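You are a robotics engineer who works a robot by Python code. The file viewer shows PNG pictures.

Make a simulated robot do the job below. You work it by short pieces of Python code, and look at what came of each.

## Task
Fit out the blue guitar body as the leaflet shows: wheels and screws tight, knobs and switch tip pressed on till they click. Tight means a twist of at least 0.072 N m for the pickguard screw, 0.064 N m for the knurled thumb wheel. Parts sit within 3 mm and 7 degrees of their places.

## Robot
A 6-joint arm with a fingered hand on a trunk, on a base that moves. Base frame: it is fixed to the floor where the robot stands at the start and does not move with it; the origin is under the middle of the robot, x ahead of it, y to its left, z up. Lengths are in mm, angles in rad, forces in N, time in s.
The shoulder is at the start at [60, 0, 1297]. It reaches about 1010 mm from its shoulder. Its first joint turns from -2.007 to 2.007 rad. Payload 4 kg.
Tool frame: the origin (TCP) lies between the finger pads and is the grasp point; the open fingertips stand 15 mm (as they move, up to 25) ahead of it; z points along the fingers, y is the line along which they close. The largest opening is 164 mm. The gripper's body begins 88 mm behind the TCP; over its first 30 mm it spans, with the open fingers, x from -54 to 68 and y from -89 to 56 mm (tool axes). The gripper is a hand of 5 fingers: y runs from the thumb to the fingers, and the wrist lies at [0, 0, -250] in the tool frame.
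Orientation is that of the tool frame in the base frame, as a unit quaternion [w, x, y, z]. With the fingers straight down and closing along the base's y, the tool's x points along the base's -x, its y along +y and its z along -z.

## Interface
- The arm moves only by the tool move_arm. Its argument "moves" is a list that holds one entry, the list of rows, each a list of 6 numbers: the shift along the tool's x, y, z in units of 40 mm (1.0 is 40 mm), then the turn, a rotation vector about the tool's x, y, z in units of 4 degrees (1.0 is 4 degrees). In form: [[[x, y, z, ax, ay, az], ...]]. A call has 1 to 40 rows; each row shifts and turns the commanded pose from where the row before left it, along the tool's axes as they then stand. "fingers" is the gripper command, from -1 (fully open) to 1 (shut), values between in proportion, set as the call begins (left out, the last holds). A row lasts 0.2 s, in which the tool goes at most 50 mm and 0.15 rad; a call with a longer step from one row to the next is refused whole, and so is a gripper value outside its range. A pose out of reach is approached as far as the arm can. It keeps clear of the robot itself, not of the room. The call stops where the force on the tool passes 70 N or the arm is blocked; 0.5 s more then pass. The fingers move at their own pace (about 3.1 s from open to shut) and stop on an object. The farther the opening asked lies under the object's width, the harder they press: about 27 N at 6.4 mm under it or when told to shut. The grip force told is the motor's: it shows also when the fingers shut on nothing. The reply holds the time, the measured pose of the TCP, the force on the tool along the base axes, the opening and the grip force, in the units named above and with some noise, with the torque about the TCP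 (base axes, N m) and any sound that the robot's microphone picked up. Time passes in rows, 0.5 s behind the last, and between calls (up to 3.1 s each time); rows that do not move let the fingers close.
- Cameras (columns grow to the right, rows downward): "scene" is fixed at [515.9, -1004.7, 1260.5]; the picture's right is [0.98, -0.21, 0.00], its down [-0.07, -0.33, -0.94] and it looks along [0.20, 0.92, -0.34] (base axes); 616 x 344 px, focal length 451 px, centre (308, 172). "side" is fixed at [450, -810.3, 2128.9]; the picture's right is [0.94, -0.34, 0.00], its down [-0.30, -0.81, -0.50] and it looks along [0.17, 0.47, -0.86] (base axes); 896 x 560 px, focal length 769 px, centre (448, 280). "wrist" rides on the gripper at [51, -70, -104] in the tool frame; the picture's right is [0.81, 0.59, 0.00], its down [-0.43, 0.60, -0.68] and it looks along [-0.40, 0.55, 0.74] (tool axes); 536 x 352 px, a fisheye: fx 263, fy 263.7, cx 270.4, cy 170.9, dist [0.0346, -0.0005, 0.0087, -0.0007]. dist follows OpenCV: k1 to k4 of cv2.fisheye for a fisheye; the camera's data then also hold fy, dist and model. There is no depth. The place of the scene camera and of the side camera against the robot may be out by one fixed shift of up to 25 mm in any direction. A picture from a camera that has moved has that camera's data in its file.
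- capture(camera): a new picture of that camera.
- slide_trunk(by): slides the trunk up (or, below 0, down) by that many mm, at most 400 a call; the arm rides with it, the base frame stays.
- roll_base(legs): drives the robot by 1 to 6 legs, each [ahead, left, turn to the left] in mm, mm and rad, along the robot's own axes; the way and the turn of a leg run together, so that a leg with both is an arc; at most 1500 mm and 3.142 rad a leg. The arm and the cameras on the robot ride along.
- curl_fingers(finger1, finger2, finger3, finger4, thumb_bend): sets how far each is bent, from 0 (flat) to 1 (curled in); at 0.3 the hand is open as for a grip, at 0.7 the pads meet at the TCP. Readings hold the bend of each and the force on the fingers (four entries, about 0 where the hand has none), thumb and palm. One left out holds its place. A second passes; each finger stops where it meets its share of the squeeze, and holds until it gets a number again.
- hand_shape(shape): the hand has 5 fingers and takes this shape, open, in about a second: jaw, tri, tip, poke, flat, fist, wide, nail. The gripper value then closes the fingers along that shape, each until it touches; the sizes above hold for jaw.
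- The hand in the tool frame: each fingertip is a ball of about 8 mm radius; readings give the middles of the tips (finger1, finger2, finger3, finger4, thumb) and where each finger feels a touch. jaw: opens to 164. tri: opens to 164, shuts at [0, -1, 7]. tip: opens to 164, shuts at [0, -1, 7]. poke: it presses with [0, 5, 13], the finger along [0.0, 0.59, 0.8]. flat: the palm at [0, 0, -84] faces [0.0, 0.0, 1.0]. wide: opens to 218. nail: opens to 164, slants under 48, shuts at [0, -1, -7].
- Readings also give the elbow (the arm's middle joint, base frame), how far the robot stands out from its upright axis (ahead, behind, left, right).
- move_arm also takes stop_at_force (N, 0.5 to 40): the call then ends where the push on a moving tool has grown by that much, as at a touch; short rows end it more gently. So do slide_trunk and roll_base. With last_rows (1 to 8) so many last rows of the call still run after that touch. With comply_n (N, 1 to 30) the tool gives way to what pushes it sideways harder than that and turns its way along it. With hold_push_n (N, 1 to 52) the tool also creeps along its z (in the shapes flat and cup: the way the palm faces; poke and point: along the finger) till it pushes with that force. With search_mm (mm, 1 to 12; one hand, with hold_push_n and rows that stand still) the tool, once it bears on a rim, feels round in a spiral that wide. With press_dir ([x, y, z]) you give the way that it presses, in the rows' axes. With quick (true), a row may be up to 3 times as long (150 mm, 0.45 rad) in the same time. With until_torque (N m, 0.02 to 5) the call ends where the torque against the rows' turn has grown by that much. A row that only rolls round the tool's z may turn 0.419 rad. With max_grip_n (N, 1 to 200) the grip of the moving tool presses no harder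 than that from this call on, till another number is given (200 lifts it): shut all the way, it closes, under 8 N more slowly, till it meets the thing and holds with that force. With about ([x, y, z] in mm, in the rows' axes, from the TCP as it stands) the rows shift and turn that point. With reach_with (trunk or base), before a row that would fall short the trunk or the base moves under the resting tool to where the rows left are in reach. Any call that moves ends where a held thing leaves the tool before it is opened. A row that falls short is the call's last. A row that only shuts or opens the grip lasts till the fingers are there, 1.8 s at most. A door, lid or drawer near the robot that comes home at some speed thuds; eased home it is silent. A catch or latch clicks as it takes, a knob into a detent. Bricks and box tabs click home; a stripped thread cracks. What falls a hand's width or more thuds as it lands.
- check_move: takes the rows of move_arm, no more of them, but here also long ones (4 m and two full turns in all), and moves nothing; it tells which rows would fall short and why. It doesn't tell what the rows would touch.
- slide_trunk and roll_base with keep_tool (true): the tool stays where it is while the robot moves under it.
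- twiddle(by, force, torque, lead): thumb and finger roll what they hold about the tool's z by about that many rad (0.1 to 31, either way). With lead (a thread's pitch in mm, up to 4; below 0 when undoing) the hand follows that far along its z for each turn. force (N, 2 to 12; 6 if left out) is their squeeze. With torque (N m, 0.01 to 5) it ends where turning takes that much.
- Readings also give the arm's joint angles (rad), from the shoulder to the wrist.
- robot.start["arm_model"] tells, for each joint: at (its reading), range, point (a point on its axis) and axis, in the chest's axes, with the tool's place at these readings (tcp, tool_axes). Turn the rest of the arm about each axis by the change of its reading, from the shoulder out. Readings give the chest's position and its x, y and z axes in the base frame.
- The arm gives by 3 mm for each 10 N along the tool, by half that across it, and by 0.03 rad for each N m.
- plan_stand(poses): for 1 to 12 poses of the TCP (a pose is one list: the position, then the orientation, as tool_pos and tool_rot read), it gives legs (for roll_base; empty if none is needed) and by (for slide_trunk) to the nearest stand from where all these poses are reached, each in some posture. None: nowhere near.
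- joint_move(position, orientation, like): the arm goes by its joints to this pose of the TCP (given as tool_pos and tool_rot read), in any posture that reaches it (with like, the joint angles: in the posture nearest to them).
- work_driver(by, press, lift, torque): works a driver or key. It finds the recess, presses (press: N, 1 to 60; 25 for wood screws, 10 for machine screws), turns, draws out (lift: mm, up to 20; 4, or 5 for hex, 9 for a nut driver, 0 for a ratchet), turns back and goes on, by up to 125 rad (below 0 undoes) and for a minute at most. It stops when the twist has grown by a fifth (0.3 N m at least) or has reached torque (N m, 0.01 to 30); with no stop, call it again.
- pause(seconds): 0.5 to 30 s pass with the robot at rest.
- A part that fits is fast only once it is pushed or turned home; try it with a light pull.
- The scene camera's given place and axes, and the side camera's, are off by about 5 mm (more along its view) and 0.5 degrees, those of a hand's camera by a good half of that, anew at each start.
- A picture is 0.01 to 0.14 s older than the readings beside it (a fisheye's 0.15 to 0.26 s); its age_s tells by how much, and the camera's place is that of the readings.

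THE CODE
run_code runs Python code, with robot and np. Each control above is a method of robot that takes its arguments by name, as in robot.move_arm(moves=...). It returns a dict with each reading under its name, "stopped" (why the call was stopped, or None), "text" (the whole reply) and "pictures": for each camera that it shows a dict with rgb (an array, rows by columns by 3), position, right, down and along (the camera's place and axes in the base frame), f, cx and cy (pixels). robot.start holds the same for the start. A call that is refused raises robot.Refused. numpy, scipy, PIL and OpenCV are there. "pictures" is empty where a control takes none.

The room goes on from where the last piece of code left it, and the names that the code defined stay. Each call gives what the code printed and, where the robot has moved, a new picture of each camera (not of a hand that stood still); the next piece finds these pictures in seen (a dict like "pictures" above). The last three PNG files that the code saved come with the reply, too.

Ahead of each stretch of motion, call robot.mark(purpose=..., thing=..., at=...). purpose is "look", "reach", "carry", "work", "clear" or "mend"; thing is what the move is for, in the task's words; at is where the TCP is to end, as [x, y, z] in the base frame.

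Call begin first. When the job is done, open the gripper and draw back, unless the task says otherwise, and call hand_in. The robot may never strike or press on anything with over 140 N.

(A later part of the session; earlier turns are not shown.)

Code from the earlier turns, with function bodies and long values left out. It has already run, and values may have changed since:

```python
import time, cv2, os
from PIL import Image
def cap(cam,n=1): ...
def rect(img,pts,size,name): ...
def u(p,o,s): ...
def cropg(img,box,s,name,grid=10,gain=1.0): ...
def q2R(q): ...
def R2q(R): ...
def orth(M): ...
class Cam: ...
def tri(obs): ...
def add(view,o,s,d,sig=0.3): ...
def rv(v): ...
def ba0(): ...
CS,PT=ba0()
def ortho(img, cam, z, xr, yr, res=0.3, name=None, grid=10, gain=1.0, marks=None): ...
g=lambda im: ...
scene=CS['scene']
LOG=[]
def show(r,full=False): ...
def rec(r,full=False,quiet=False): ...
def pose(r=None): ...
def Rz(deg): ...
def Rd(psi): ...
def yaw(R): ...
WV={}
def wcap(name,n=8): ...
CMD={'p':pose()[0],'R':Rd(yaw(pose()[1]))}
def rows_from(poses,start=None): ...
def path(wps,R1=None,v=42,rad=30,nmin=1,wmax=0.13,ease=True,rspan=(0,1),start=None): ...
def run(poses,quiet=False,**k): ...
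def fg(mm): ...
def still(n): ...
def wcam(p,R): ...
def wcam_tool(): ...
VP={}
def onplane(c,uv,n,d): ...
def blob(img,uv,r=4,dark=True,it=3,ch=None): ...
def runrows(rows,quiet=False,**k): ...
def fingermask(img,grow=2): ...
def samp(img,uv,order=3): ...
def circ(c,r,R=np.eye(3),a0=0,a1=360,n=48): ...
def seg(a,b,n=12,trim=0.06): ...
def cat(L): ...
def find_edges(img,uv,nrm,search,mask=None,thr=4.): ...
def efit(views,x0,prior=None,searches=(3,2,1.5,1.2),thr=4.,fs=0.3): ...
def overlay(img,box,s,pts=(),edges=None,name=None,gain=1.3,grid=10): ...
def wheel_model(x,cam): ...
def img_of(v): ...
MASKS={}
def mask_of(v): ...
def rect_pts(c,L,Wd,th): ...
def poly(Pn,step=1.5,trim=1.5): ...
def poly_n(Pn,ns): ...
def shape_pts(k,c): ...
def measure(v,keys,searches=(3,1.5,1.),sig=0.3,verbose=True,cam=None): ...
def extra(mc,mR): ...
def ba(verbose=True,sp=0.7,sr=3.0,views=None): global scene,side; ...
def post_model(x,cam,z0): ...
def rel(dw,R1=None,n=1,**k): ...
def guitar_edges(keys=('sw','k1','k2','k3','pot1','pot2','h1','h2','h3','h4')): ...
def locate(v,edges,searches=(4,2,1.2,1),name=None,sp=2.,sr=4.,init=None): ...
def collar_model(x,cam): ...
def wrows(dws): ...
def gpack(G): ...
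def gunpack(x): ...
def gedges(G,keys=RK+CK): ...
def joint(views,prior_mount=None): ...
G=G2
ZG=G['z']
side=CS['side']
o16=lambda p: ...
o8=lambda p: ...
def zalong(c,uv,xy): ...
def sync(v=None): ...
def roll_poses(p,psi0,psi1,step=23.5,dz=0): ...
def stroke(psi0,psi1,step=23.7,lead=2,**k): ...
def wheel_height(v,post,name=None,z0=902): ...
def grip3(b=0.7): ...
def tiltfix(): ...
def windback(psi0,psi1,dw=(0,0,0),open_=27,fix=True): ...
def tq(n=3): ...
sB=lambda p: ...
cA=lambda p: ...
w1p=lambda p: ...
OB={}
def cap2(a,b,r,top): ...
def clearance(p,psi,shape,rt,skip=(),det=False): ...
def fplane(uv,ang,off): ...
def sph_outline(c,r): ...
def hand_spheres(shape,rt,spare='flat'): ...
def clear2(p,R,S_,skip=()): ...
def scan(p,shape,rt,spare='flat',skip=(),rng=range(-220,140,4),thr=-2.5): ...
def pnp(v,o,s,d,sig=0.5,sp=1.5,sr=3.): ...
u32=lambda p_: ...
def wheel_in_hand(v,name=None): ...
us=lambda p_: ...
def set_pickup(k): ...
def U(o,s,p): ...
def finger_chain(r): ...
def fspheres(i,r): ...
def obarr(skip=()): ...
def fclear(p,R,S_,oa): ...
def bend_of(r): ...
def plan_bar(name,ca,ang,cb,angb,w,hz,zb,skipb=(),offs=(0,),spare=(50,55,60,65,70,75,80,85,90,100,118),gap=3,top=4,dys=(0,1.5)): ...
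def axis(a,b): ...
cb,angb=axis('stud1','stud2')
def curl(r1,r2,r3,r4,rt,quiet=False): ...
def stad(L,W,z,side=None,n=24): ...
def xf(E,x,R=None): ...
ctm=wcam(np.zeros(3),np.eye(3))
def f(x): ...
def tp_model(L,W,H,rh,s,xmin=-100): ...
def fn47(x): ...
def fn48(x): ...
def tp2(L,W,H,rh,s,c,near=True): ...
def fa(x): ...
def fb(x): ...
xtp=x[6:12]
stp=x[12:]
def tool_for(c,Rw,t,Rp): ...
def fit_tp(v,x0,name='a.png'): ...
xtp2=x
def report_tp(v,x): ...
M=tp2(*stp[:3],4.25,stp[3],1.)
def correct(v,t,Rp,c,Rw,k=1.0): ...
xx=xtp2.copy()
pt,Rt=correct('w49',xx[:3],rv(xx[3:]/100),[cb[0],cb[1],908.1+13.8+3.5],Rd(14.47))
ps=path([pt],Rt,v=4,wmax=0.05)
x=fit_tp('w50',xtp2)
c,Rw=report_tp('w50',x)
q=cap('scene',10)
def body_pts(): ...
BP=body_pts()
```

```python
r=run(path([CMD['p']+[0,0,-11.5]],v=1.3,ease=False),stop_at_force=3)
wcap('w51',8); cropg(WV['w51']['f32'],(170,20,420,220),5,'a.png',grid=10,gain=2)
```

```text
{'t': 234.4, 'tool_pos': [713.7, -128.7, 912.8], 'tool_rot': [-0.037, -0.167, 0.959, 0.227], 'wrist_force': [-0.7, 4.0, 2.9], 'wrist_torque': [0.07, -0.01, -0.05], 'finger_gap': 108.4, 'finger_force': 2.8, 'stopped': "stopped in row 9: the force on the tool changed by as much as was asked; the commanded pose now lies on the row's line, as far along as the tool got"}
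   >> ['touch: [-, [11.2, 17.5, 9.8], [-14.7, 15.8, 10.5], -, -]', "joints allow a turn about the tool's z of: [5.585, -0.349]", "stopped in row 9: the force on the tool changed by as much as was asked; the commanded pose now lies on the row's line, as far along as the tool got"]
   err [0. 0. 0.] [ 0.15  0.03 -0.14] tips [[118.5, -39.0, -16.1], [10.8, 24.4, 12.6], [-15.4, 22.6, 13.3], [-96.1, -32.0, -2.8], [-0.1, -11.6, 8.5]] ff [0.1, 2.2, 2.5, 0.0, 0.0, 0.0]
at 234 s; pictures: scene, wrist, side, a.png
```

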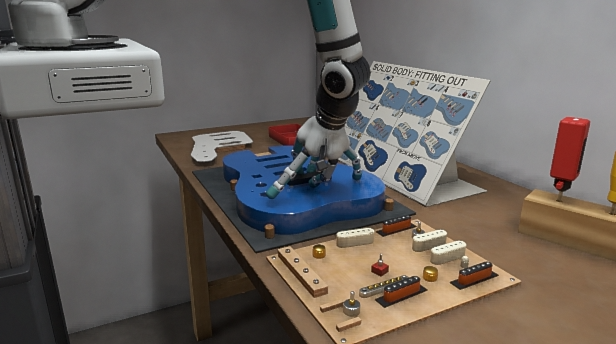

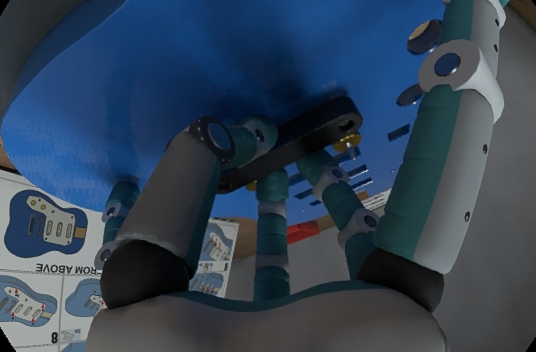

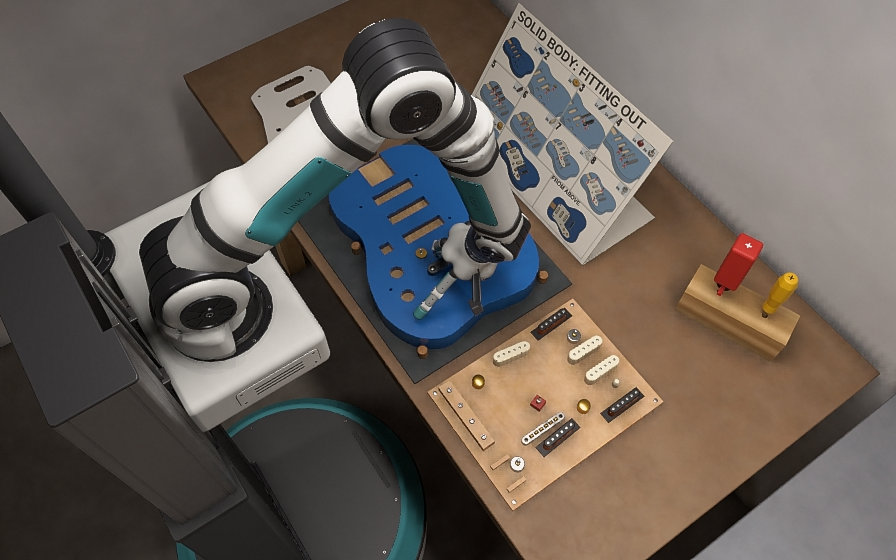

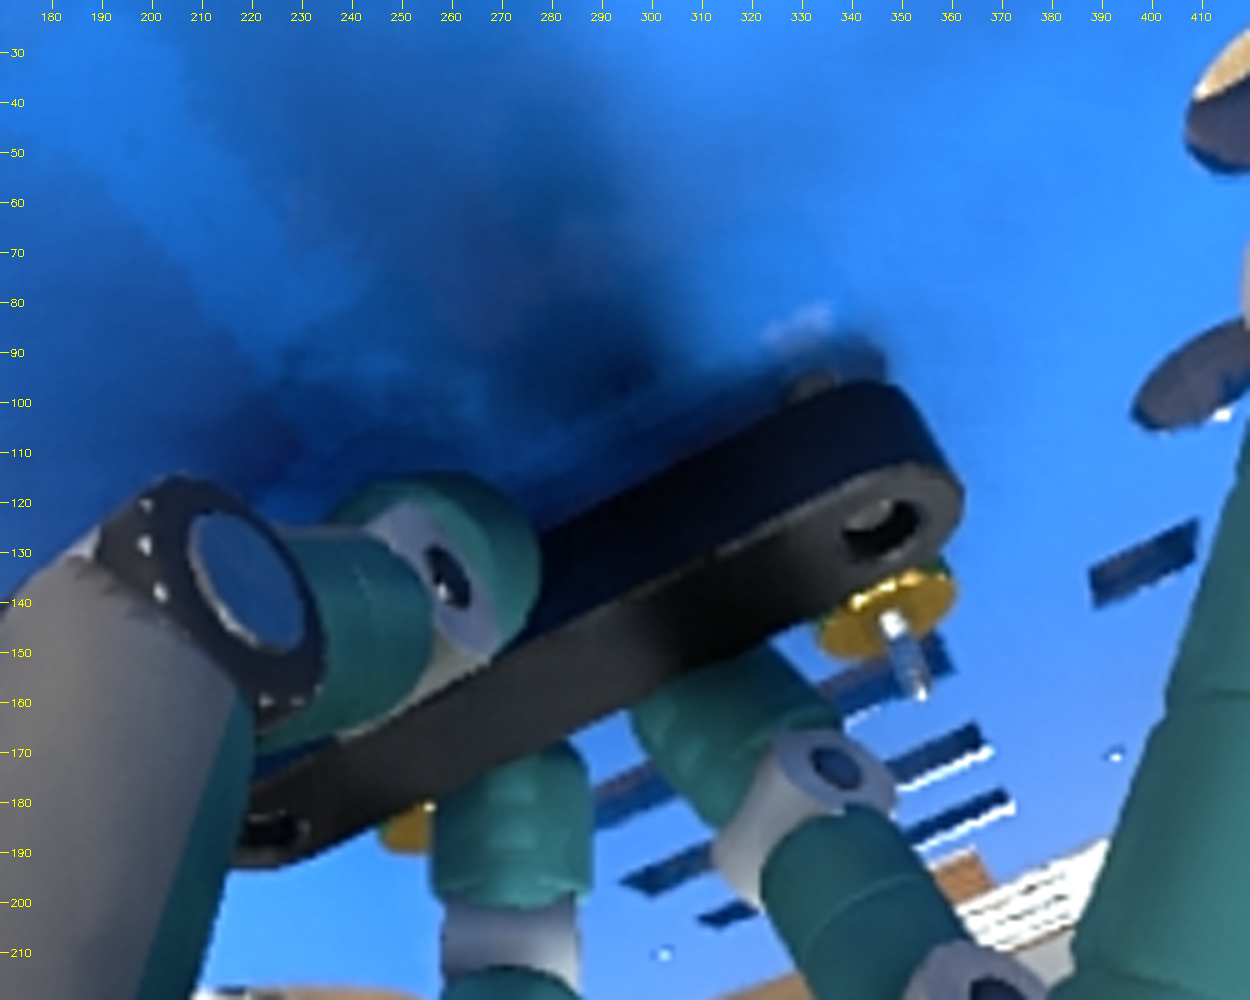

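```python
robot.mark(purpose='clear',thing='tailpiece',at=[712,-125,935])
r=curl(0,33,33,0,22)
wcap('w52',8); cropg(WV['w52']['f32'],(170,20,420,220),5,'a.png',grid=10,gain=2)
```

```text
{'t': 235.7, 'tool_pos': [713.8, -131.7, 913.0], 'tool_rot': [-0.036, -0.167, 0.959, 0.226], 'wrist_force': [-0.9, 0.8, 3.2], 'wrist_torque': [-0.01, 0.0, -0.01], 'finger_gap': 105.6, 'finger_force': 1.7, 'stopped': None}
   >> ['mean force: [-0.14, 1.58, 1.17]', 'touch: [-, -, -, -, [1.8, -23.3, 13.6]]']
   r [124.75  35.13  31.84 113.4   23.21] z [-16.1  11.8  11.1  -9.1   5.4] ff [0.0, 0.1, 0.0, 0.0, 3.2, 0.0] [0.0, 0.55, 0.57, 0.1, 0.61]
at 236 s; pictures: scene, wrist, side, a.png
```

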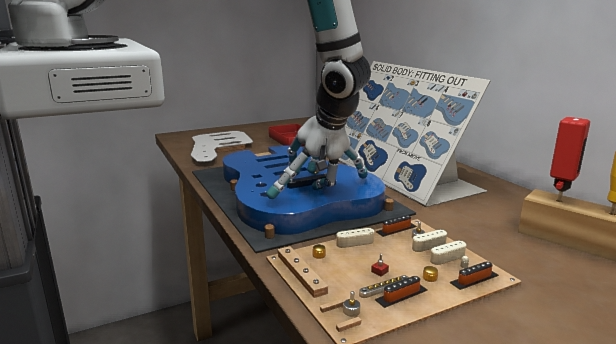

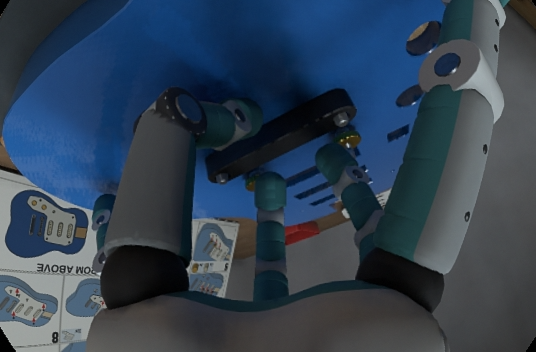

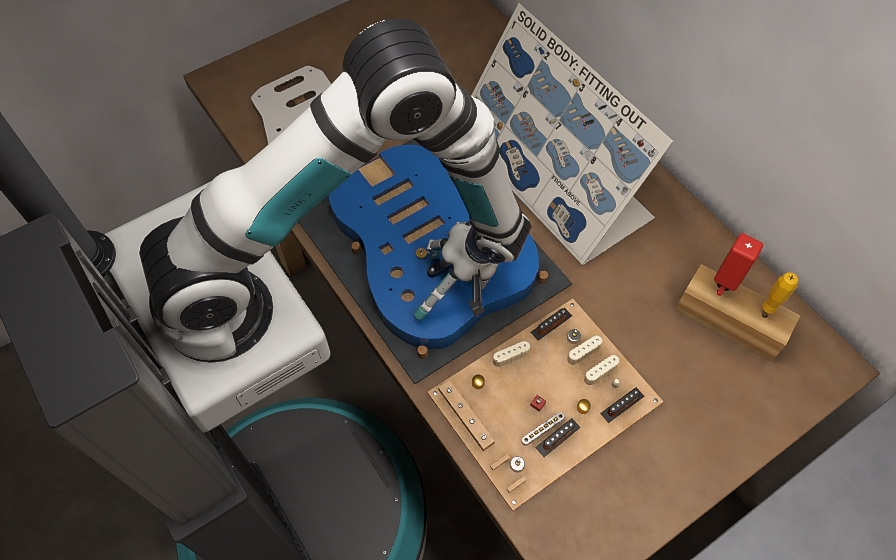

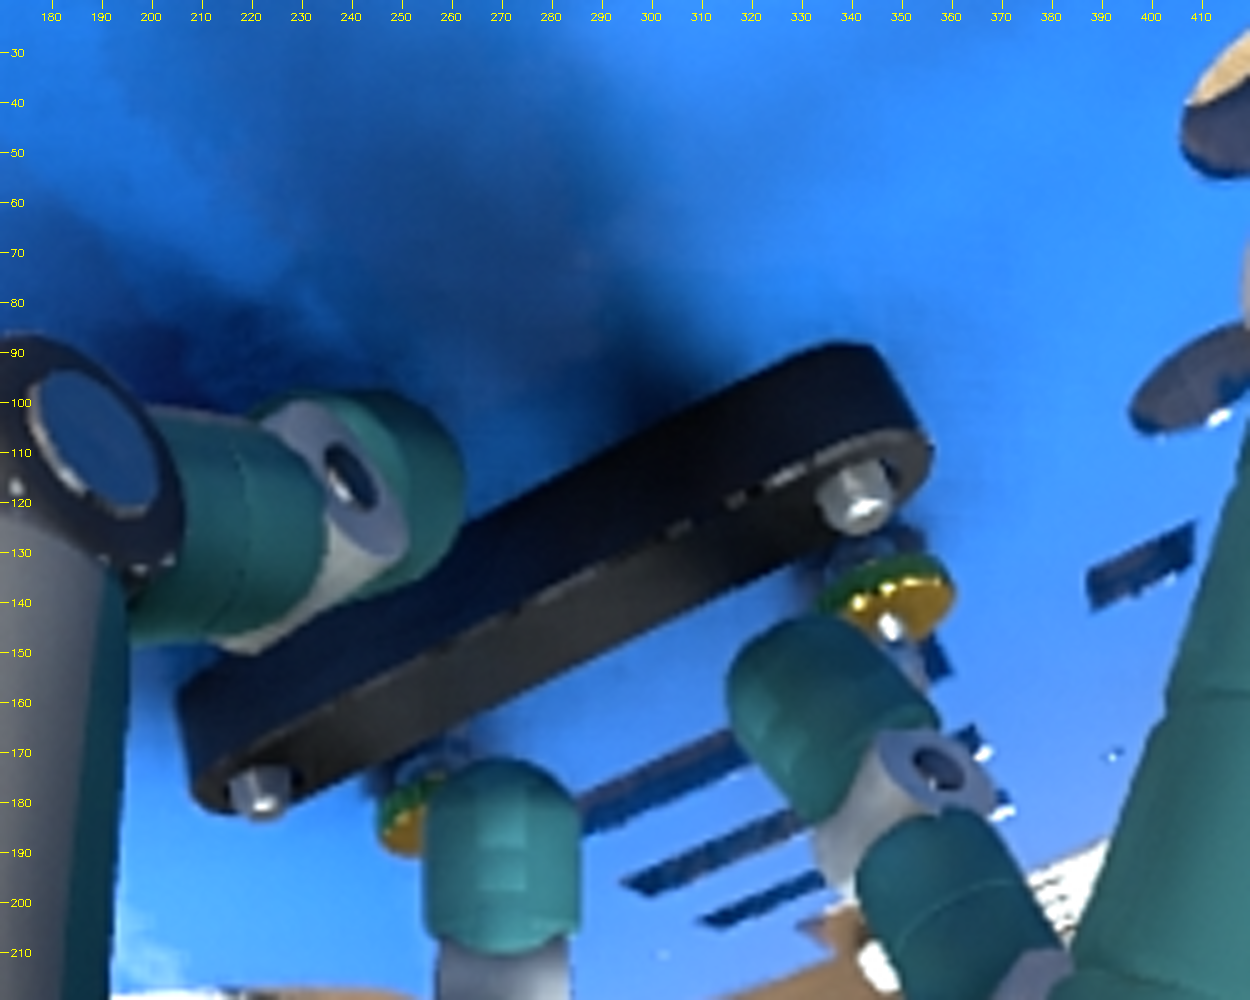

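```python
MASKS['w52']=fingermask(WV['w52']['f32'])
def locate2(v,edges,name=None,sp=2.,sr=4.,init=None,searches=(4,2,1.2,1),box=(110,0,536,290),minel=0.25):
    p,R=init or WV[v]['pose']; P_,T=edges
    c0=wcam(p,R); d=P_-c0.c; keep=(-d[:,2]/np.linalg.norm(d,axis=1)>minel); P_,T=P_[keep],T[keep]
    fn=lambda x:(wcam(p+x[:3],rv(x[3:]/1000)@R),P_,T)
    x,sd,D,rms=efit([(img_of(v),mask_of(v),fn)],np.zeros(6),prior=lambda x:x/np.array([sp,sp,sp*.5,sr,sr,sr])*2,searches=searches,thr=5)
    VP[v]=(p+x[:3],rv(x[3:]/1000)@R); CS[v]=wcam(*VP[v]); print('locate',v,x,sd,'rms %.2f n %d'%(rms,D[0][1].sum()))
    if name: overlay(img_of(v),box,3,[CS[v].proj(P_)],D[0],name=name,grid=20)
    return VP[v]
p,R=WV['w52']['pose']; locate2('w52',gedges(G,['k3','k2','pot1','pot2','sw']),init=(p+[2,-1,.8],R))
Rw=Rd(14.47); c=np.r_[cb[:2],ZG+13.8]
overlay(WV['w52']['f32'],(190,60,420,220),5,[CS['w52'].proj(M[0]@Rw.T+c),CS['w52'].proj(BP)],name='a.png',gain=2.2)
for l in LOG:
    if l.get('finger_force',0)>2.5 and l['t']<206: print(l['t'],l['shape'],l['finger_force'],l['finger forces'][:5],np.array(l['fingertips']).round(0).tolist())
```

```text
locate w52 [-1.6   0.66 -0.91  4.25  1.88  4.11] [0.18 0.18 0.2  1.03 0.95 1.07] rms 0.31 n 169
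14.1 nail 4.7 [1.8, 3.1, 1.3, 1.7, 3.8] [[107.0, -35.0, -6.0], [10.0, 15.0, -7.0], [-8.0, 13.0, -8.0], [-108.0, -34.0, -6.0], [-1.0, -16.0, -8.0]]
15.8 nail 2.9 [0.1, 1.4, 0.1, 0.1, 1.4] [[102.0, -33.0, -2.0], [10.0, 15.0, -7.0], [-8.0, 13.0, -8.0], [-102.0, -32.0, -2.0], [-1.0, -16.0, -8.0]]
18.9 nail 5.1 [0.0, 2.3, 2.5, 0.0, 3.1] [[102.0, -33.0, -1.0], [10.0, 12.0, -8.0], [-10.0, 13.0, -8.0], [-101.0, -34.0, -1.0], [0.0, -15.0, -7.0]]
20.8 nail 4.8 [0.1, 2.5, 3.0, 0.1, 3.6] [[102.0, -33.0, -0.0], [9.0, 14.0, -8.0], [-10.0, 13.0, -8.0], [-100.0, -32.0, 0.0], [0.0, -14.0, -8.0]]
22.6 nail 5.3 [0.1, 2.5, 1.8, 0.1, 5.1] [[102.0, -33.0, -0.0], [8.0, 13.0, -9.0], [-8.0, 14.0, -9.0], [-100.0, -32.0, 0.0], [1.0, -16.0, -7.0]]
25.9 nail 5.1 [0.0, 2.9, 1.9, 0.0, 4.2] [[102.0, -33.0, -0.0], [9.0, 14.0, -6.0], [-9.0, 13.0, -8.0], [-100.0, -32.0, 0.0], [-0.0, -15.0, -7.0]]
27.4 nail 4.9 [0.0, 2.7, 2.9, 0.0, 4.3] [[102.0, -33.0, -0.0], [9.0, 14.0, -8.0], [-11.0, 13.0, -9.0], [-100.0, -32.0, 0.0], [-0.0, -15.0, -7.0]]
29.4 nail 5.4 [0.1, 3.3, 3.2, 0.0, 4.3] [[102.0, -33.0, -0.0], [8.0, 13.0, -8.0], [-11.0, 13.0, -9.0], [-100.0, -32.0, 0.0], [0.0, -15.0, -8.0]]
53.1 nail 4.3 [0.0, 3.0, 0.1, 0.1, 0.1] [[105.0, -34.0, -3.0], [9.0, 12.0, -6.0], [-8.0, 10.0, -9.0], [-97.0, -32.0, 1.0], [0.0, -11.0, -10.0]]
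67.3 tip 8.9 [0.0, 4.9, 4.7, 0.1, 10.3] [[95.0, -31.0, 2.0], [10.0, 13.0, 6.0], [-9.0, 13.0, 5.0], [-96.0, -31.0, 2.0], [0.0, -17.0, 7.0]]
69.1 tip 4.8 [0.1, 3.7, 3.1, 2.1, 3.8] [[92.0, -30.0, 3.0], [10.0, 14.0, 8.0], [-11.0, 15.0, 7.0], [-94.0, -34.0, 2.0], [1.0, -16.0, 7.0]]
71.3 fingers 4.7 [0.1, 1.2, 1.1, 0.1, 6.4] [[102.0, -33.0, -3.0], [11.0, 14.0, 8.0], [-10.0, 14.0, 8.0], [-104.0, -38.0, -5.0], [-0.0, -17.0, 9.0]]
71.8 fingers 4.6 [0.0, 1.1, 1.2, 0.1, 6.6] [[103.0, -33.0, -4.0], [11.0, 14.0, 8.0], [-10.0, 14.0, 8.0], [-105.0, -37.0, -6.0], [-0.0, -17.0, 9.0]]
74.3 fingers 3.8 [0.1, 3.2, 1.5, 0.0, 3.4] [[111.0, -36.0, -10.0], [11.0, 14.0, 10.0], [-11.0, 14.0, 8.0], [-110.0, -38.0, -10.0], [-0.0, -17.0, 9.0]]
83.6 fingers 4.2 [0.0, 1.4, 2.0, 0.0, 5.6] [[112.0, -36.0, -11.0], [10.0, 14.0, 9.0], [-11.0, 15.0, 8.0], [-114.0, -37.0, -12.0], [-0.0, -14.0, 8.0]]
88.7 fingers 3.8 [0.1, 1.4, 1.5, 0.0, 4.8] [[118.0, -39.0, -16.0], [10.0, 15.0, 7.0], [-10.0, 14.0, 7.0], [-108.0, -35.0, -6.0], [-0.0, -16.0, 10.0]]
92.3 fingers 5.7 [0.0, 1.9, 2.2, 0.0, 7.3] [[119.0, -40.0, -17.0], [11.0, 15.0, 9.0], [-8.0, 15.0, 10.0], [-108.0, -35.0, -6.0], [0.0, -15.0, 9.0]]
92.8 fingers 5.8 [0.1, 2.1, 2.5, 0.0, 7.1] [[119.0, -40.0, -17.0], [11.0, 15.0, 9.0], [-8.0, 15.0, 10.0], [-108.0, -35.0, -6.0], [0.0, -15.0, 9.0]]
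93.1 fingers 6.3 [0.0, 2.1, 2.5, 0.0, 7.1] [[119.0, -40.0, -17.0], [11.0, 15.0, 9.0], [-8.0, 15.0, 10.0], [-108.0, -35.0, -6.0], [0.0, -15.0, 9.0]]
94.0 fingers 14.6 [0.0, 7.4, 5.2, 0.1, 15.1] [[119.0, -40.0, -17.0], [10.0, 16.0, 11.0], [-9.0, 15.0, 11.0], [-108.0, -35.0, -6.0], [-0.0, -13.0, 9.0]]
96.7 fingers 10.8 [0.1, 2.8, 2.3, 0.1, 16.9] [[119.0, -40.0, -17.0], [11.0, 15.0, 11.0], [-8.0, 17.0, 12.0], [-108.0, -35.0, -6.0], [0.0, -6.0, 6.0]]
97.2 fingers 10.1 [0.0, 2.8, 2.2, 0.0, 16.7] [[119.0, -40.0, -17.0], [11.0, 15.0, 11.0], [-8.0, 17.0, 12.0], [-107.0, -35.0, -7.0], [0.0, -6.0, 6.0]]
102.9 tip 12.3 [0.0, 7.3, 7.7, 0.0, 10.4] [[102.0, -33.0, -2.0], [10.0, 14.0, 6.0], [-10.0, 13.0, 6.0], [-97.0, -32.0, 3.0], [-0.0, -15.0, 6.0]]
105.2 tip 11.9 [0.0, 8.4, 6.6, 0.0, 10.8] [[89.0, -29.0, 5.0], [12.0, 12.0, 6.0], [-8.0, 13.0, 5.0], [-97.0, -32.0, 3.0], [-0.0, -15.0, 6.0]]
117.5 fingers 2.8 [0.0, 1.1, 1.1, 0.0, 3.5] [[115.0, -37.0, -14.0], [10.0, 14.0, 8.0], [-9.0, 13.0, 7.0], [-110.0, -36.0, -8.0], [0.0, -13.0, 8.0]]
121.8 fingers 5.3 [0.0, 2.2, 2.2, 0.1, 6.1] [[106.0, -34.0, -5.0], [10.0, 14.0, 7.0], [-10.0, 12.0, 6.0], [-108.0, -34.0, -7.0], [-0.0, -16.0, 6.0]]
122.3 fingers 4.9 [0.1, 2.1, 2.2, 0.1, 6.0] [[106.0, -34.0, -5.0], [10.0, 13.0, 6.0], [-10.0, 12.0, 6.0], [-108.0, -34.0, -7.0], [-0.0, -16.0, 6.0]]
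134.3 nail 5.0 [3.5, 2.3, 2.0, 2.9, 3.1] [[104.0, -34.0, -2.0], [9.0, 13.0, -8.0], [-8.0, 13.0, -7.0], [-105.0, -34.0, -4.0], [0.0, -16.0, -8.0]]
135.8 nail 5.4 [0.1, 2.3, 2.0, 0.0, 3.0] [[99.0, -32.0, -0.0], [9.0, 13.0, -8.0], [-8.0, 13.0, -7.0], [-101.0, -33.0, -0.0], [0.0, -16.0, -8.0]]
139.5 nail 4.9 [0.0, 2.6, 2.0, 0.0, 2.8] [[99.0, -32.0, -0.0], [9.0, 13.0, -8.0], [-9.0, 13.0, -6.0], [-101.0, -33.0, -0.0], [-0.0, -15.0, -7.0]]
141.8 nail 5.2 [0.0, 3.1, 2.0, 0.1, 2.7] [[99.0, -32.0, -0.0], [9.0, 14.0, -9.0], [-9.0, 13.0, -8.0], [-101.0, -33.0, -0.0], [-0.0, -15.0, -7.0]]
145.8 nail 4.9 [0.0, 3.7, 2.0, 0.1, 3.0] [[99.0, -32.0, -0.0], [10.0, 14.0, -8.0], [-9.0, 13.0, -8.0], [-101.0, -33.0, -0.0], [0.0, -15.0, -7.0]]
154.8 fingers 2.6 [0.0, 0.3, 1.0, 0.0, 2.8] [[112.0, -36.0, -10.0], [11.0, 15.0, 8.0], [-10.0, 16.0, 8.0], [-112.0, -36.0, -10.0], [0.0, -16.0, 9.0]]
158.2 fingers 4.9 [0.1, 1.3, 1.2, 0.1, 6.9] [[112.0, -36.0, -10.0], [11.0, 15.0, 8.0], [-11.0, 16.0, 10.0], [-114.0, -37.0, -12.0], [-0.0, -14.0, 9.0]]
167.7 fingers 4.8 [0.0, 1.2, 1.6, 0.0, 6.7] [[112.0, -36.0, -10.0], [11.0, 15.0, 8.0], [-10.0, 16.0, 8.0], [-114.0, -37.0, -13.0], [1.0, -13.0, 9.0]]
172.7 fingers 3.1 [0.1, 1.4, 1.0, 0.0, 3.8] [[112.0, -36.0, -10.0], [10.0, 14.0, 8.0], [-11.0, 15.0, 8.0], [-109.0, -34.0, -8.0], [-0.0, -17.0, 8.0]]
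176.1 fingers 6.7 [0.0, 2.1, 2.6, 0.0, 8.4] [[112.0, -36.0, -10.0], [12.0, 14.0, 9.0], [-11.0, 15.0, 9.0], [-112.0, -36.0, -11.0], [0.0, -14.0, 8.0]]
181.3 fingers 3.2 [0.1, 1.1, 1.2, 0.1, 3.7] [[112.0, -36.0, -10.0], [10.0, 13.0, 8.0], [-11.0, 14.0, 9.0], [-117.0, -38.0, -15.0], [-1.0, -16.0, 8.0]]
184.9 fingers 6.6 [0.0, 0.9, 3.3, 0.0, 8.7] [[112.0, -36.0, -10.0], [10.0, 15.0, 10.0], [-10.0, 16.0, 9.0], [-119.0, -39.0, -17.0], [-0.0, -15.0, 8.0]]
190.5 tip 12.1 [0.0, 8.9, 6.6, 0.0, 10.8] [[104.0, -35.0, -4.0], [10.0, 13.0, 7.0], [-9.0, 13.0, 6.0], [-101.0, -33.0, -1.0], [0.0, -16.0, 6.0]]
196.9 tip 12.1 [0.0, 7.3, 5.0, 0.0, 12.9] [[90.0, -29.0, 5.0], [8.0, 14.0, 7.0], [-7.0, 12.0, 6.0], [-89.0, -29.0, 5.0], [0.0, -16.0, 7.0]]
197.4 tip 12.5 [0.0, 7.9, 4.4, 0.0, 13.8] [[90.0, -29.0, 5.0], [8.0, 14.0, 7.0], [-7.0, 12.0, 6.0], [-89.0, -29.0, 5.0], [0.0, -16.0, 7.0]]
197.9 tip 12.1 [0.0, 7.9, 3.6, 0.1, 12.9] [[90.0, -29.0, 5.0], [9.0, 14.0, 5.0], [-8.0, 11.0, 6.0], [-89.0, -29.0, 5.0], [0.0, -16.0, 7.0]]
198.4 tip 12.4 [0.0, 8.8, 3.4, 0.1, 12.7] [[90.0, -29.0, 5.0], [10.0, 14.0, 7.0], [-10.0, 8.0, 4.0], [-89.0, -29.0, 5.0], [-0.0, -16.0, 6.0]]
198.9 tip 12.0 [0.0, 9.4, 3.6, 0.0, 12.5] [[90.0, -29.0, 5.0], [10.0, 14.0, 7.0], [-9.0, 10.0, 5.0], [-89.0, -29.0, 5.0], [-0.0, -16.0, 6.0]]
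199.7 tip 12.1 [0.1, 9.6, 3.9, 0.0, 12.9] [[90.0, -29.0, 5.0], [10.0, 14.0, 7.0], [-9.0, 10.0, 5.0], [-89.0, -29.0, 5.0], [-0.0, -16.0, 6.0]]
202.8 tip 11.9 [0.0, 9.1, 5.1, 0.1, 12.8] [[90.0, -29.0, 5.0], [13.0, 11.0, 6.0], [-7.0, 13.0, 6.0], [-89.0, -29.0, 5.0], [-0.0, -16.0, 6.0]]
203.3 tip 12.0 [0.0, 8.5, 5.5, 0.1, 12.4] [[90.0, -29.0, 5.0], [12.0, 11.0, 6.0], [-8.0, 14.0, 6.0], [-89.0, -29.0, 5.0], [-0.0, -16.0, 6.0]]
203.8 tip 11.8 [0.0, 8.4, 5.3, 0.0, 12.3] [[90.0, -29.0, 5.0], [12.0, 11.0, 6.0], [-8.0, 14.0, 6.0], [-89.0, -29.0, 5.0], [-0.0, -16.0, 6.0]]
at 236 s; pictures: a.png
```

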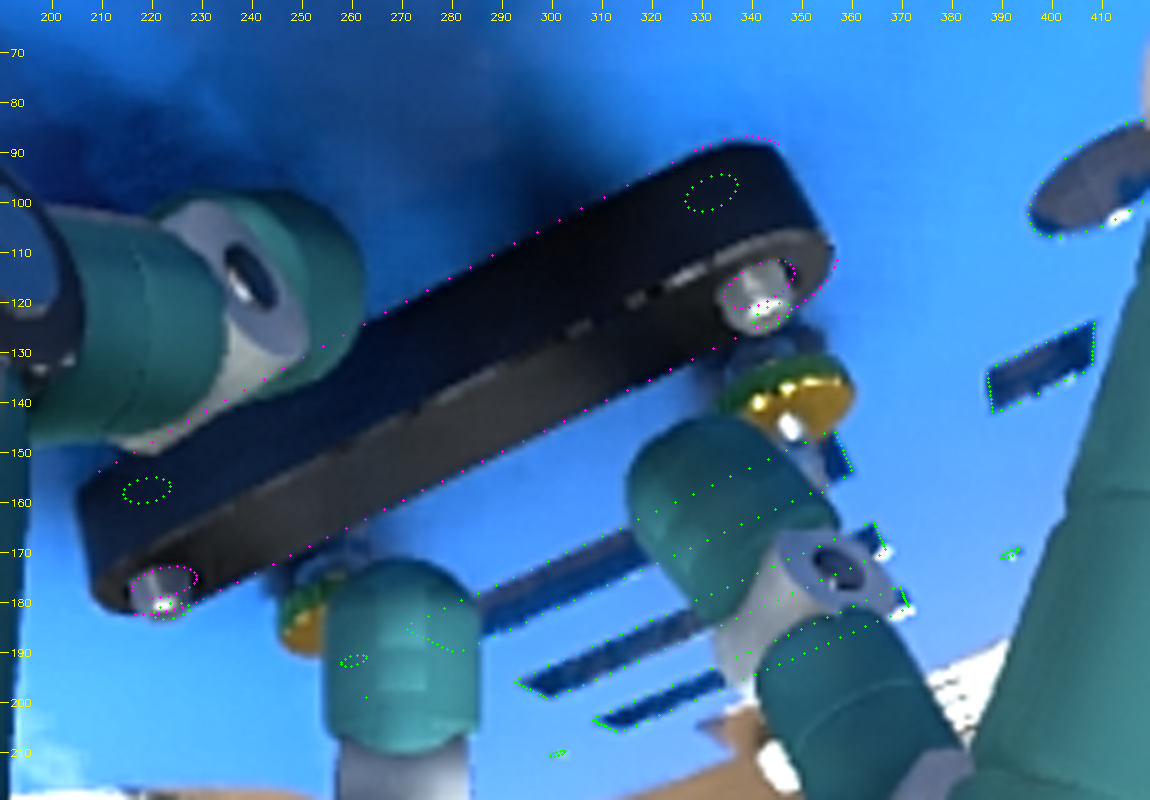

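```python
for v in WV:
    rd=WV[v].get('read')
    if rd: print(v,rd['t'],rd['shape'],rd['fingertips'][4],rd['fingertips'][1],rd['fingertips'][0])
```

```text
w1 3.7 nail [0.1, -90.1, 7.1] [53.1, 72.7, 7.4] [107.5, -34.3, -7.5]
w2 7.4 nail [-0.1, -24.0, -6.7] [14.5, 18.9, -6.9] [110.4, -35.4, -9.5]
w3 9.5 nail [-0.1, -24.0, -6.7] [14.5, 18.9, -6.9] [107.8, -35.6, -5.6]
w4 10.8 nail [-0.1, -24.0, -6.7] [14.5, 18.9, -6.9] [107.8, -35.6, -5.6]
w5 12.6 nail [0.0, -23.7, -7.7] [14.4, 19.7, -8.3] [112.5, -36.2, -11.4]
w6 14.1 nail [-0.6, -16.2, -8.3] [10.0, 14.6, -6.9] [106.9, -34.8, -6.2]
w7 15.8 nail [-0.6, -16.2, -8.3] [10.0, 14.6, -6.9] [102.4, -33.0, -2.5]
w8 18.9 nail [0.4, -15.4, -6.9] [10.2, 12.5, -8.4] [101.7, -33.4, -1.2]
w9 20.8 nail [0.2, -14.4, -8.2] [8.9, 14.3, -8.3] [101.6, -33.1, -0.5]
w10 22.6 nail [0.6, -15.6, -6.6] [8.3, 13.4, -8.6] [101.6, -33.1, -0.5]
w11 25.9 nail [-0.5, -14.6, -7.2] [9.4, 13.6, -6.5] [101.6, -33.1, -0.5]
w12 27.4 nail [-0.5, -14.6, -7.2] [9.4, 13.6, -7.5] [101.6, -33.1, -0.5]
w13 29.4 nail [0.1, -14.7, -8.4] [8.5, 13.0, -7.8] [101.6, -33.1, -0.5]
w14 53.1 nail [0.1, -10.9, -10.0] [9.2, 11.9, -5.9] [104.7, -33.6, -2.9]
w15 60.8 nail [-0.1, -22.6, -7.2] [13.4, 18.6, -7.0] [111.2, -36.5, -11.1]
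w16 61.7 tip [0.2, -87.3, 6.4] [50.8, 70.1, 8.4] [111.2, -36.5, -11.1]
w17 65.5 tip [-0.6, -22.7, 7.0] [13.8, 19.2, 7.1] [110.9, -36.5, -8.7]
w18 67.3 tip [0.2, -17.3, 7.4] [9.6, 13.2, 5.7] [95.3, -31.3, 1.6]
w19 69.1 tip [0.6, -15.9, 6.9] [10.5, 14.2, 7.5] [92.5, -30.1, 2.8]
w20 71.3 fingers [-0.2, -16.6, 8.7] [10.6, 14.5, 7.7] [101.5, -33.0, -2.8]
w21 74.3 fingers [-0.2, -16.6, 8.7] [11.2, 14.1, 9.5] [111.3, -36.2, -10.4]
w22 83.6 fingers [-0.1, -14.1, 8.4] [10.3, 14.5, 9.1] [111.9, -36.3, -10.6]
w23 92.3 fingers [0.1, -15.3, 9.4] [11.1, 15.3, 8.8] [119.4, -39.5, -17.0]
w24 92.8 fingers [0.1, -15.3, 9.4] [11.1, 15.3, 8.8] [119.4, -39.5, -17.0]
w25 101.4 tip [0.4, -22.5, 7.3] [12.3, 18.2, 6.5] [113.0, -36.8, -10.8]
w26 110.8 tip [1.4, -21.7, 5.3] [13.5, 18.1, 6.2] [113.3, -37.5, -10.9]
w27 114.2 tip [-0.8, -21.2, 5.5] [12.6, 17.2, 7.3] [112.6, -35.4, -10.2]
w28 116.4 fingers [0.2, -15.1, 7.0] [9.7, 14.5, 7.1] [114.7, -36.8, -14.2]
w29 117.5 fingers [0.1, -12.6, 8.0] [9.9, 14.0, 8.0] [114.7, -36.8, -14.2]
w30 120.6 tip [-0.7, -17.7, 5.5] [10.7, 14.4, 5.3] [99.7, -32.0, -0.9]
w31 123.6 fingers [-0.3, -15.8, 5.8] [10.5, 13.3, 6.5] [109.7, -35.9, -7.9]
w32 125.9 nail [0.2, -86.1, 8.1] [51.6, 70.6, 7.9] [113.2, -36.8, -10.2]
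w33 129.8 nail [0.3, -23.1, -6.9] [12.4, 19.3, -7.2] [113.2, -36.8, -10.2]
w34 132.1 nail [0.2, -22.9, -8.3] [13.0, 18.8, -8.1] [113.2, -36.8, -10.2]
w35 135.8 nail [0.0, -16.1, -8.2] [9.1, 13.1, -7.9] [99.4, -32.5, -0.5]
w36 139.5 nail [-0.3, -14.6, -7.1] [9.1, 13.1, -7.9] [99.4, -32.5, -0.5]
w37 141.8 nail [-0.3, -14.6, -7.1] [9.0, 13.9, -8.6] [99.4, -32.5, -0.5]
w38 145.8 nail [0.0, -15.1, -7.3] [9.8, 13.8, -7.8] [99.4, -32.5, -0.5]
w39 153.0 tip [-0.6, -21.2, 7.4] [13.4, 18.8, 6.9] [108.5, -34.6, -7.3]
w40 167.7 fingers [0.8, -12.9, 8.6] [11.1, 14.9, 7.6] [112.5, -35.7, -9.8]
w41 184.9 fingers [-0.1, -14.7, 8.1] [10.3, 15.3, 9.7] [112.5, -35.7, -9.8]
w42 189.0 tip [0.2, -21.7, 6.1] [12.4, 17.5, 6.9] [112.5, -35.7, -9.8]
w43 202.8 tip [-0.1, -16.1, 6.4] [12.6, 10.7, 5.9] [90.2, -28.8, 4.8]
w44 212.1 fingers [0.5, -23.3, 6.8] [14.9, 21.2, 7.2] [109.9, -35.3, -8.1]
w45 214.2 fingers [0.5, -23.3, 6.8] [14.9, 21.2, 7.2] [109.7, -36.3, -8.0]
w46 214.2 fingers [0.5, -23.3, 6.8] [14.9, 21.2, 7.2] [109.7, -36.3, -8.0]
w47 216.6 fingers [0.5, -23.3, 6.8] [14.9, 21.2, 7.2] [117.0, -37.7, -16.2]
w48 226.8 fingers [0.2, -4.3, 4.9] [12.8, 24.9, 12.5] [118.5, -39.0, -16.1]
w49 230.1 fingers [-0.1, -1.6, 3.7] [11.1, 27.5, 14.9] [118.5, -39.0, -16.1]
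w50 231.9 fingers [-0.1, -1.6, 3.7] [11.1, 27.5, 14.9] [118.5, -39.0, -16.1]
w51 234.4 fingers [-0.1, -11.6, 8.5] [10.8, 24.4, 12.6] [118.5, -39.0, -16.1]
w52 235.7 fingers [0.5, -23.2, 5.4] [16.9, 30.8, 11.8] [118.5, -39.0, -16.1]
at 236 s; pictures: none, as the robot has not moved
```

```python
def thumbview(v,x=7.0):
    ys=np.arange(-110,20,.25); zs=np.arange(-100,25,.25); Y,Z=np.meshgrid(ys,zs)
    uv=ctm.proj(np.c_[np.full(Y.size,x),Y.ravel(),Z.ravel()]).reshape(*Y.shape,2).astype(np.float32)
    im=np.clip(cv2.remap(WV[v]['f32']*1.5,uv[...,0],uv[...,1],cv2.INTER_CUBIC),0,255).astype(np.uint8).copy()
    for y in range(-100,20,10): cv2.line(im,(int((y+110)*4),0),(int((y+110)*4),499),(90,90,0),1); cv2.putText(im,str(y),(int((y+110)*4)-10,12),0,.35,(255,255,0),1)
    for z in range(-90,25,10): cv2.line(im,(0,int((z+100)*4)),(519,int((z+100)*4)),(90,90,0),1); cv2.putText(im,str(z),(2,int((z+100)*4)),0,.35,(255,255,0),1)
    t=WV[v]['read']['fingertips'][4]; cv2.circle(im,(int((t[1]+110)*4),int((t[2]+100)*4)),32,(255,0,255),1); cv2.putText(im,v,(440,40),0,.6,(255,255,255),1)
    return im
Image.fromarray(np.vstack([np.hstack([thumbview(v) for v in r_]) for r_ in (('w47','w28','w16'),('w2','w7','w48'))])).save('a.png')
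```

```text
at 236 s; pictures: a.png
```

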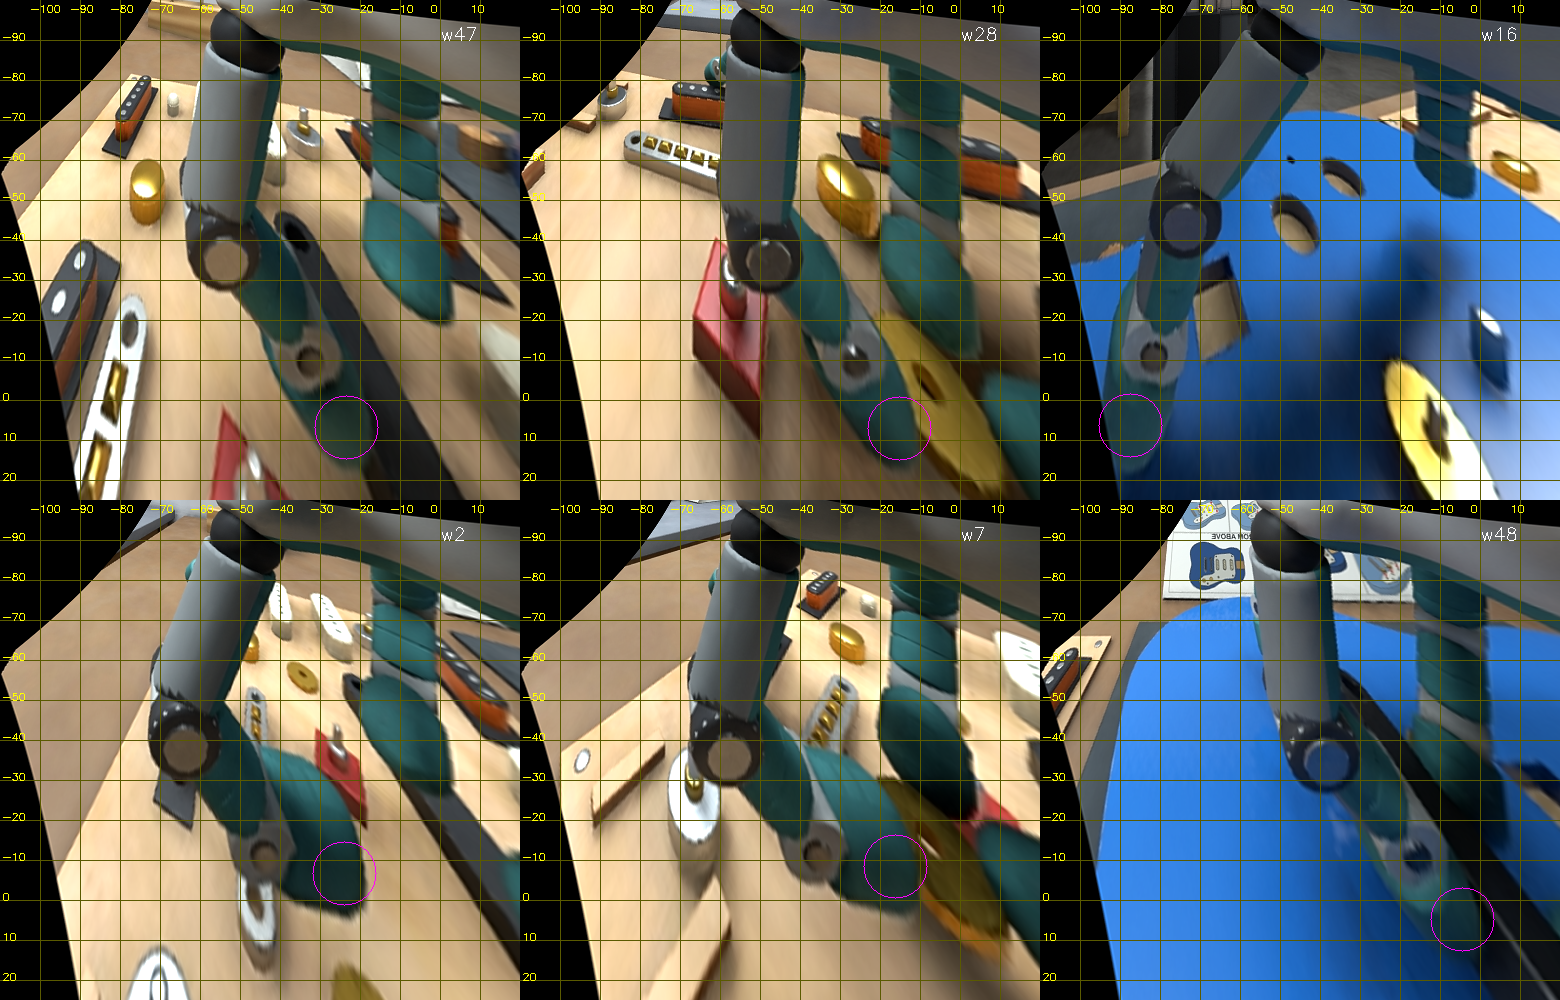

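```python
S1=cap('side',16); C1=cap('scene',16)
def outl(keys=None):
    L=[]
    for k,v in OB.items():
        if k in ('body',) or (keys and k not in keys): continue
        for a,b,r,top in v:
            d=b-a; an=np.degrees(np.arctan2(d[1],d[0])) if np.linalg.norm(d)>0 else 0
            L+= [circ(np.r_[b,top],r,a0=an-90,a1=an+90,n=10)[0],circ(np.r_[a,top],r,a0=an+90,a1=an+270,n=10)[0]]
            if np.linalg.norm(d)>0:
                n=np.r_[-d[1],d[0]]/np.linalg.norm(d)*r
                L+=[seg(np.r_[a+n,top],np.r_[b+n,top],10)[0],seg(np.r_[a-n,top],np.r_[b-n,top],10)[0]]
    return np.vstack(L)
overlay(S1['f32'],(420,290,680,510),5,[side.proj(outl())],name='a.png',gain=1.1)
overlay(C1['f32'],(260,205,530,344),5,[scene.proj(outl())],name='b.png',gain=1.1)
for k,v in OB.items(): print(k,[(a.round(1).tolist(),b.round(1).tolist(),r,t) for a,b,r,t in v])
```

```text
pickA [([746.6, -490.5], [796.0, -474.7], 7.5, 868), ([740.8, -492.3], [801.7, -472.9], 11.5, 847.5)]
pickB [([875.6, -473.6], [926.2, -460.1], 8, 868), ([868.9, -475.4], [933.0, -458.3], 12, 848)]
pickC [([823.9, -287.7], [874.0, -272.7], 8, 868), ([817.2, -289.8], [880.7, -270.7], 12, 848)]
cover1 [([727.6, -325.1], [779.9, -320.0], 10.5, 869)]
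cover2 [([855.8, -358.3], [906.7, -346.4], 10.5, 869)]
cover3 [([867.5, -404.2], [917.9, -391.3], 10.5, 869)]
tail [([731.5, -366.8], [813.6, -369.7], 11, 860)]
bridge [([717.0, -469.2], [789.1, -450.6], 7.5, 857.5)]
switch [([751.4, -413.7], [765.3, -405.2], 2, 857.5), ([765.3, -405.2], [773.3, -418.7], 2, 857.5), ([773.3, -418.7], [759.7, -427.1], 2, 857.5), ([759.7, -427.1], [751.4, -413.7], 2, 857.5), ([762.4, -416.2], [762.4, -416.2], 8, 857.5), ([762.4, -416.2], [762.4, -416.2], 3, 879)]
potN [([687.4, -502.7], [687.4, -502.7], 12.5, 859), ([687.4, -502.7], [687.4, -502.7], 4, 880)]
potF [([873.1, -321.8], [873.1, -321.8], 12.5, 859), ([873.1, -321.8], [873.1, -321.8], 4, 880)]
knobN [([679.5, -345.0], [679.5, -345.0], 11.5, 864)]
knobF [([832.9, -449.5], [832.9, -449.5], 11.5, 864)]
tip [([904.8, -429.4], [904.8, -429.4], 6, 864)]
strip [([624.0, -337.0], [652.0, -448.0], 13, 861.5)]
rails [([646.0, -492.0], [678.0, -484.0], 4.5, 852), ([658.0, -537.0], [689.0, -529.0], 4.5, 852)]
pegs [([606.0, -256.9], [606.0, -256.9], 9, 868), ([869.9, -188.8], [869.9, -188.8], 9, 868)]
body [([645.0, -170.0], [645.0, -170.0], 89, 890), ([650.0, -165.0], [790.0, -150.0], 73, 890), ([650.0, -165.0], [620.0, 60.0], 70, 890)]
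post1 [([663.6, -85.5], [663.6, -85.5], 2.3, 913.2), ([663.6, -85.5], [663.6, -85.5], 10.8, 901.3)]
post2 [([735.5, -67.0], [735.5, -67.0], 2.3, 913.2), ([735.5, -67.0], [735.5, -67.0], 10.8, 901.3)]
stud1 [([670.5, -128.7], [670.5, -128.7], 3.3, 908.2)]
stud2 [([749.8, -108.2], [749.8, -108.2], 3.3, 908.2)]
at 236 s; pictures: a.png, b.png
```

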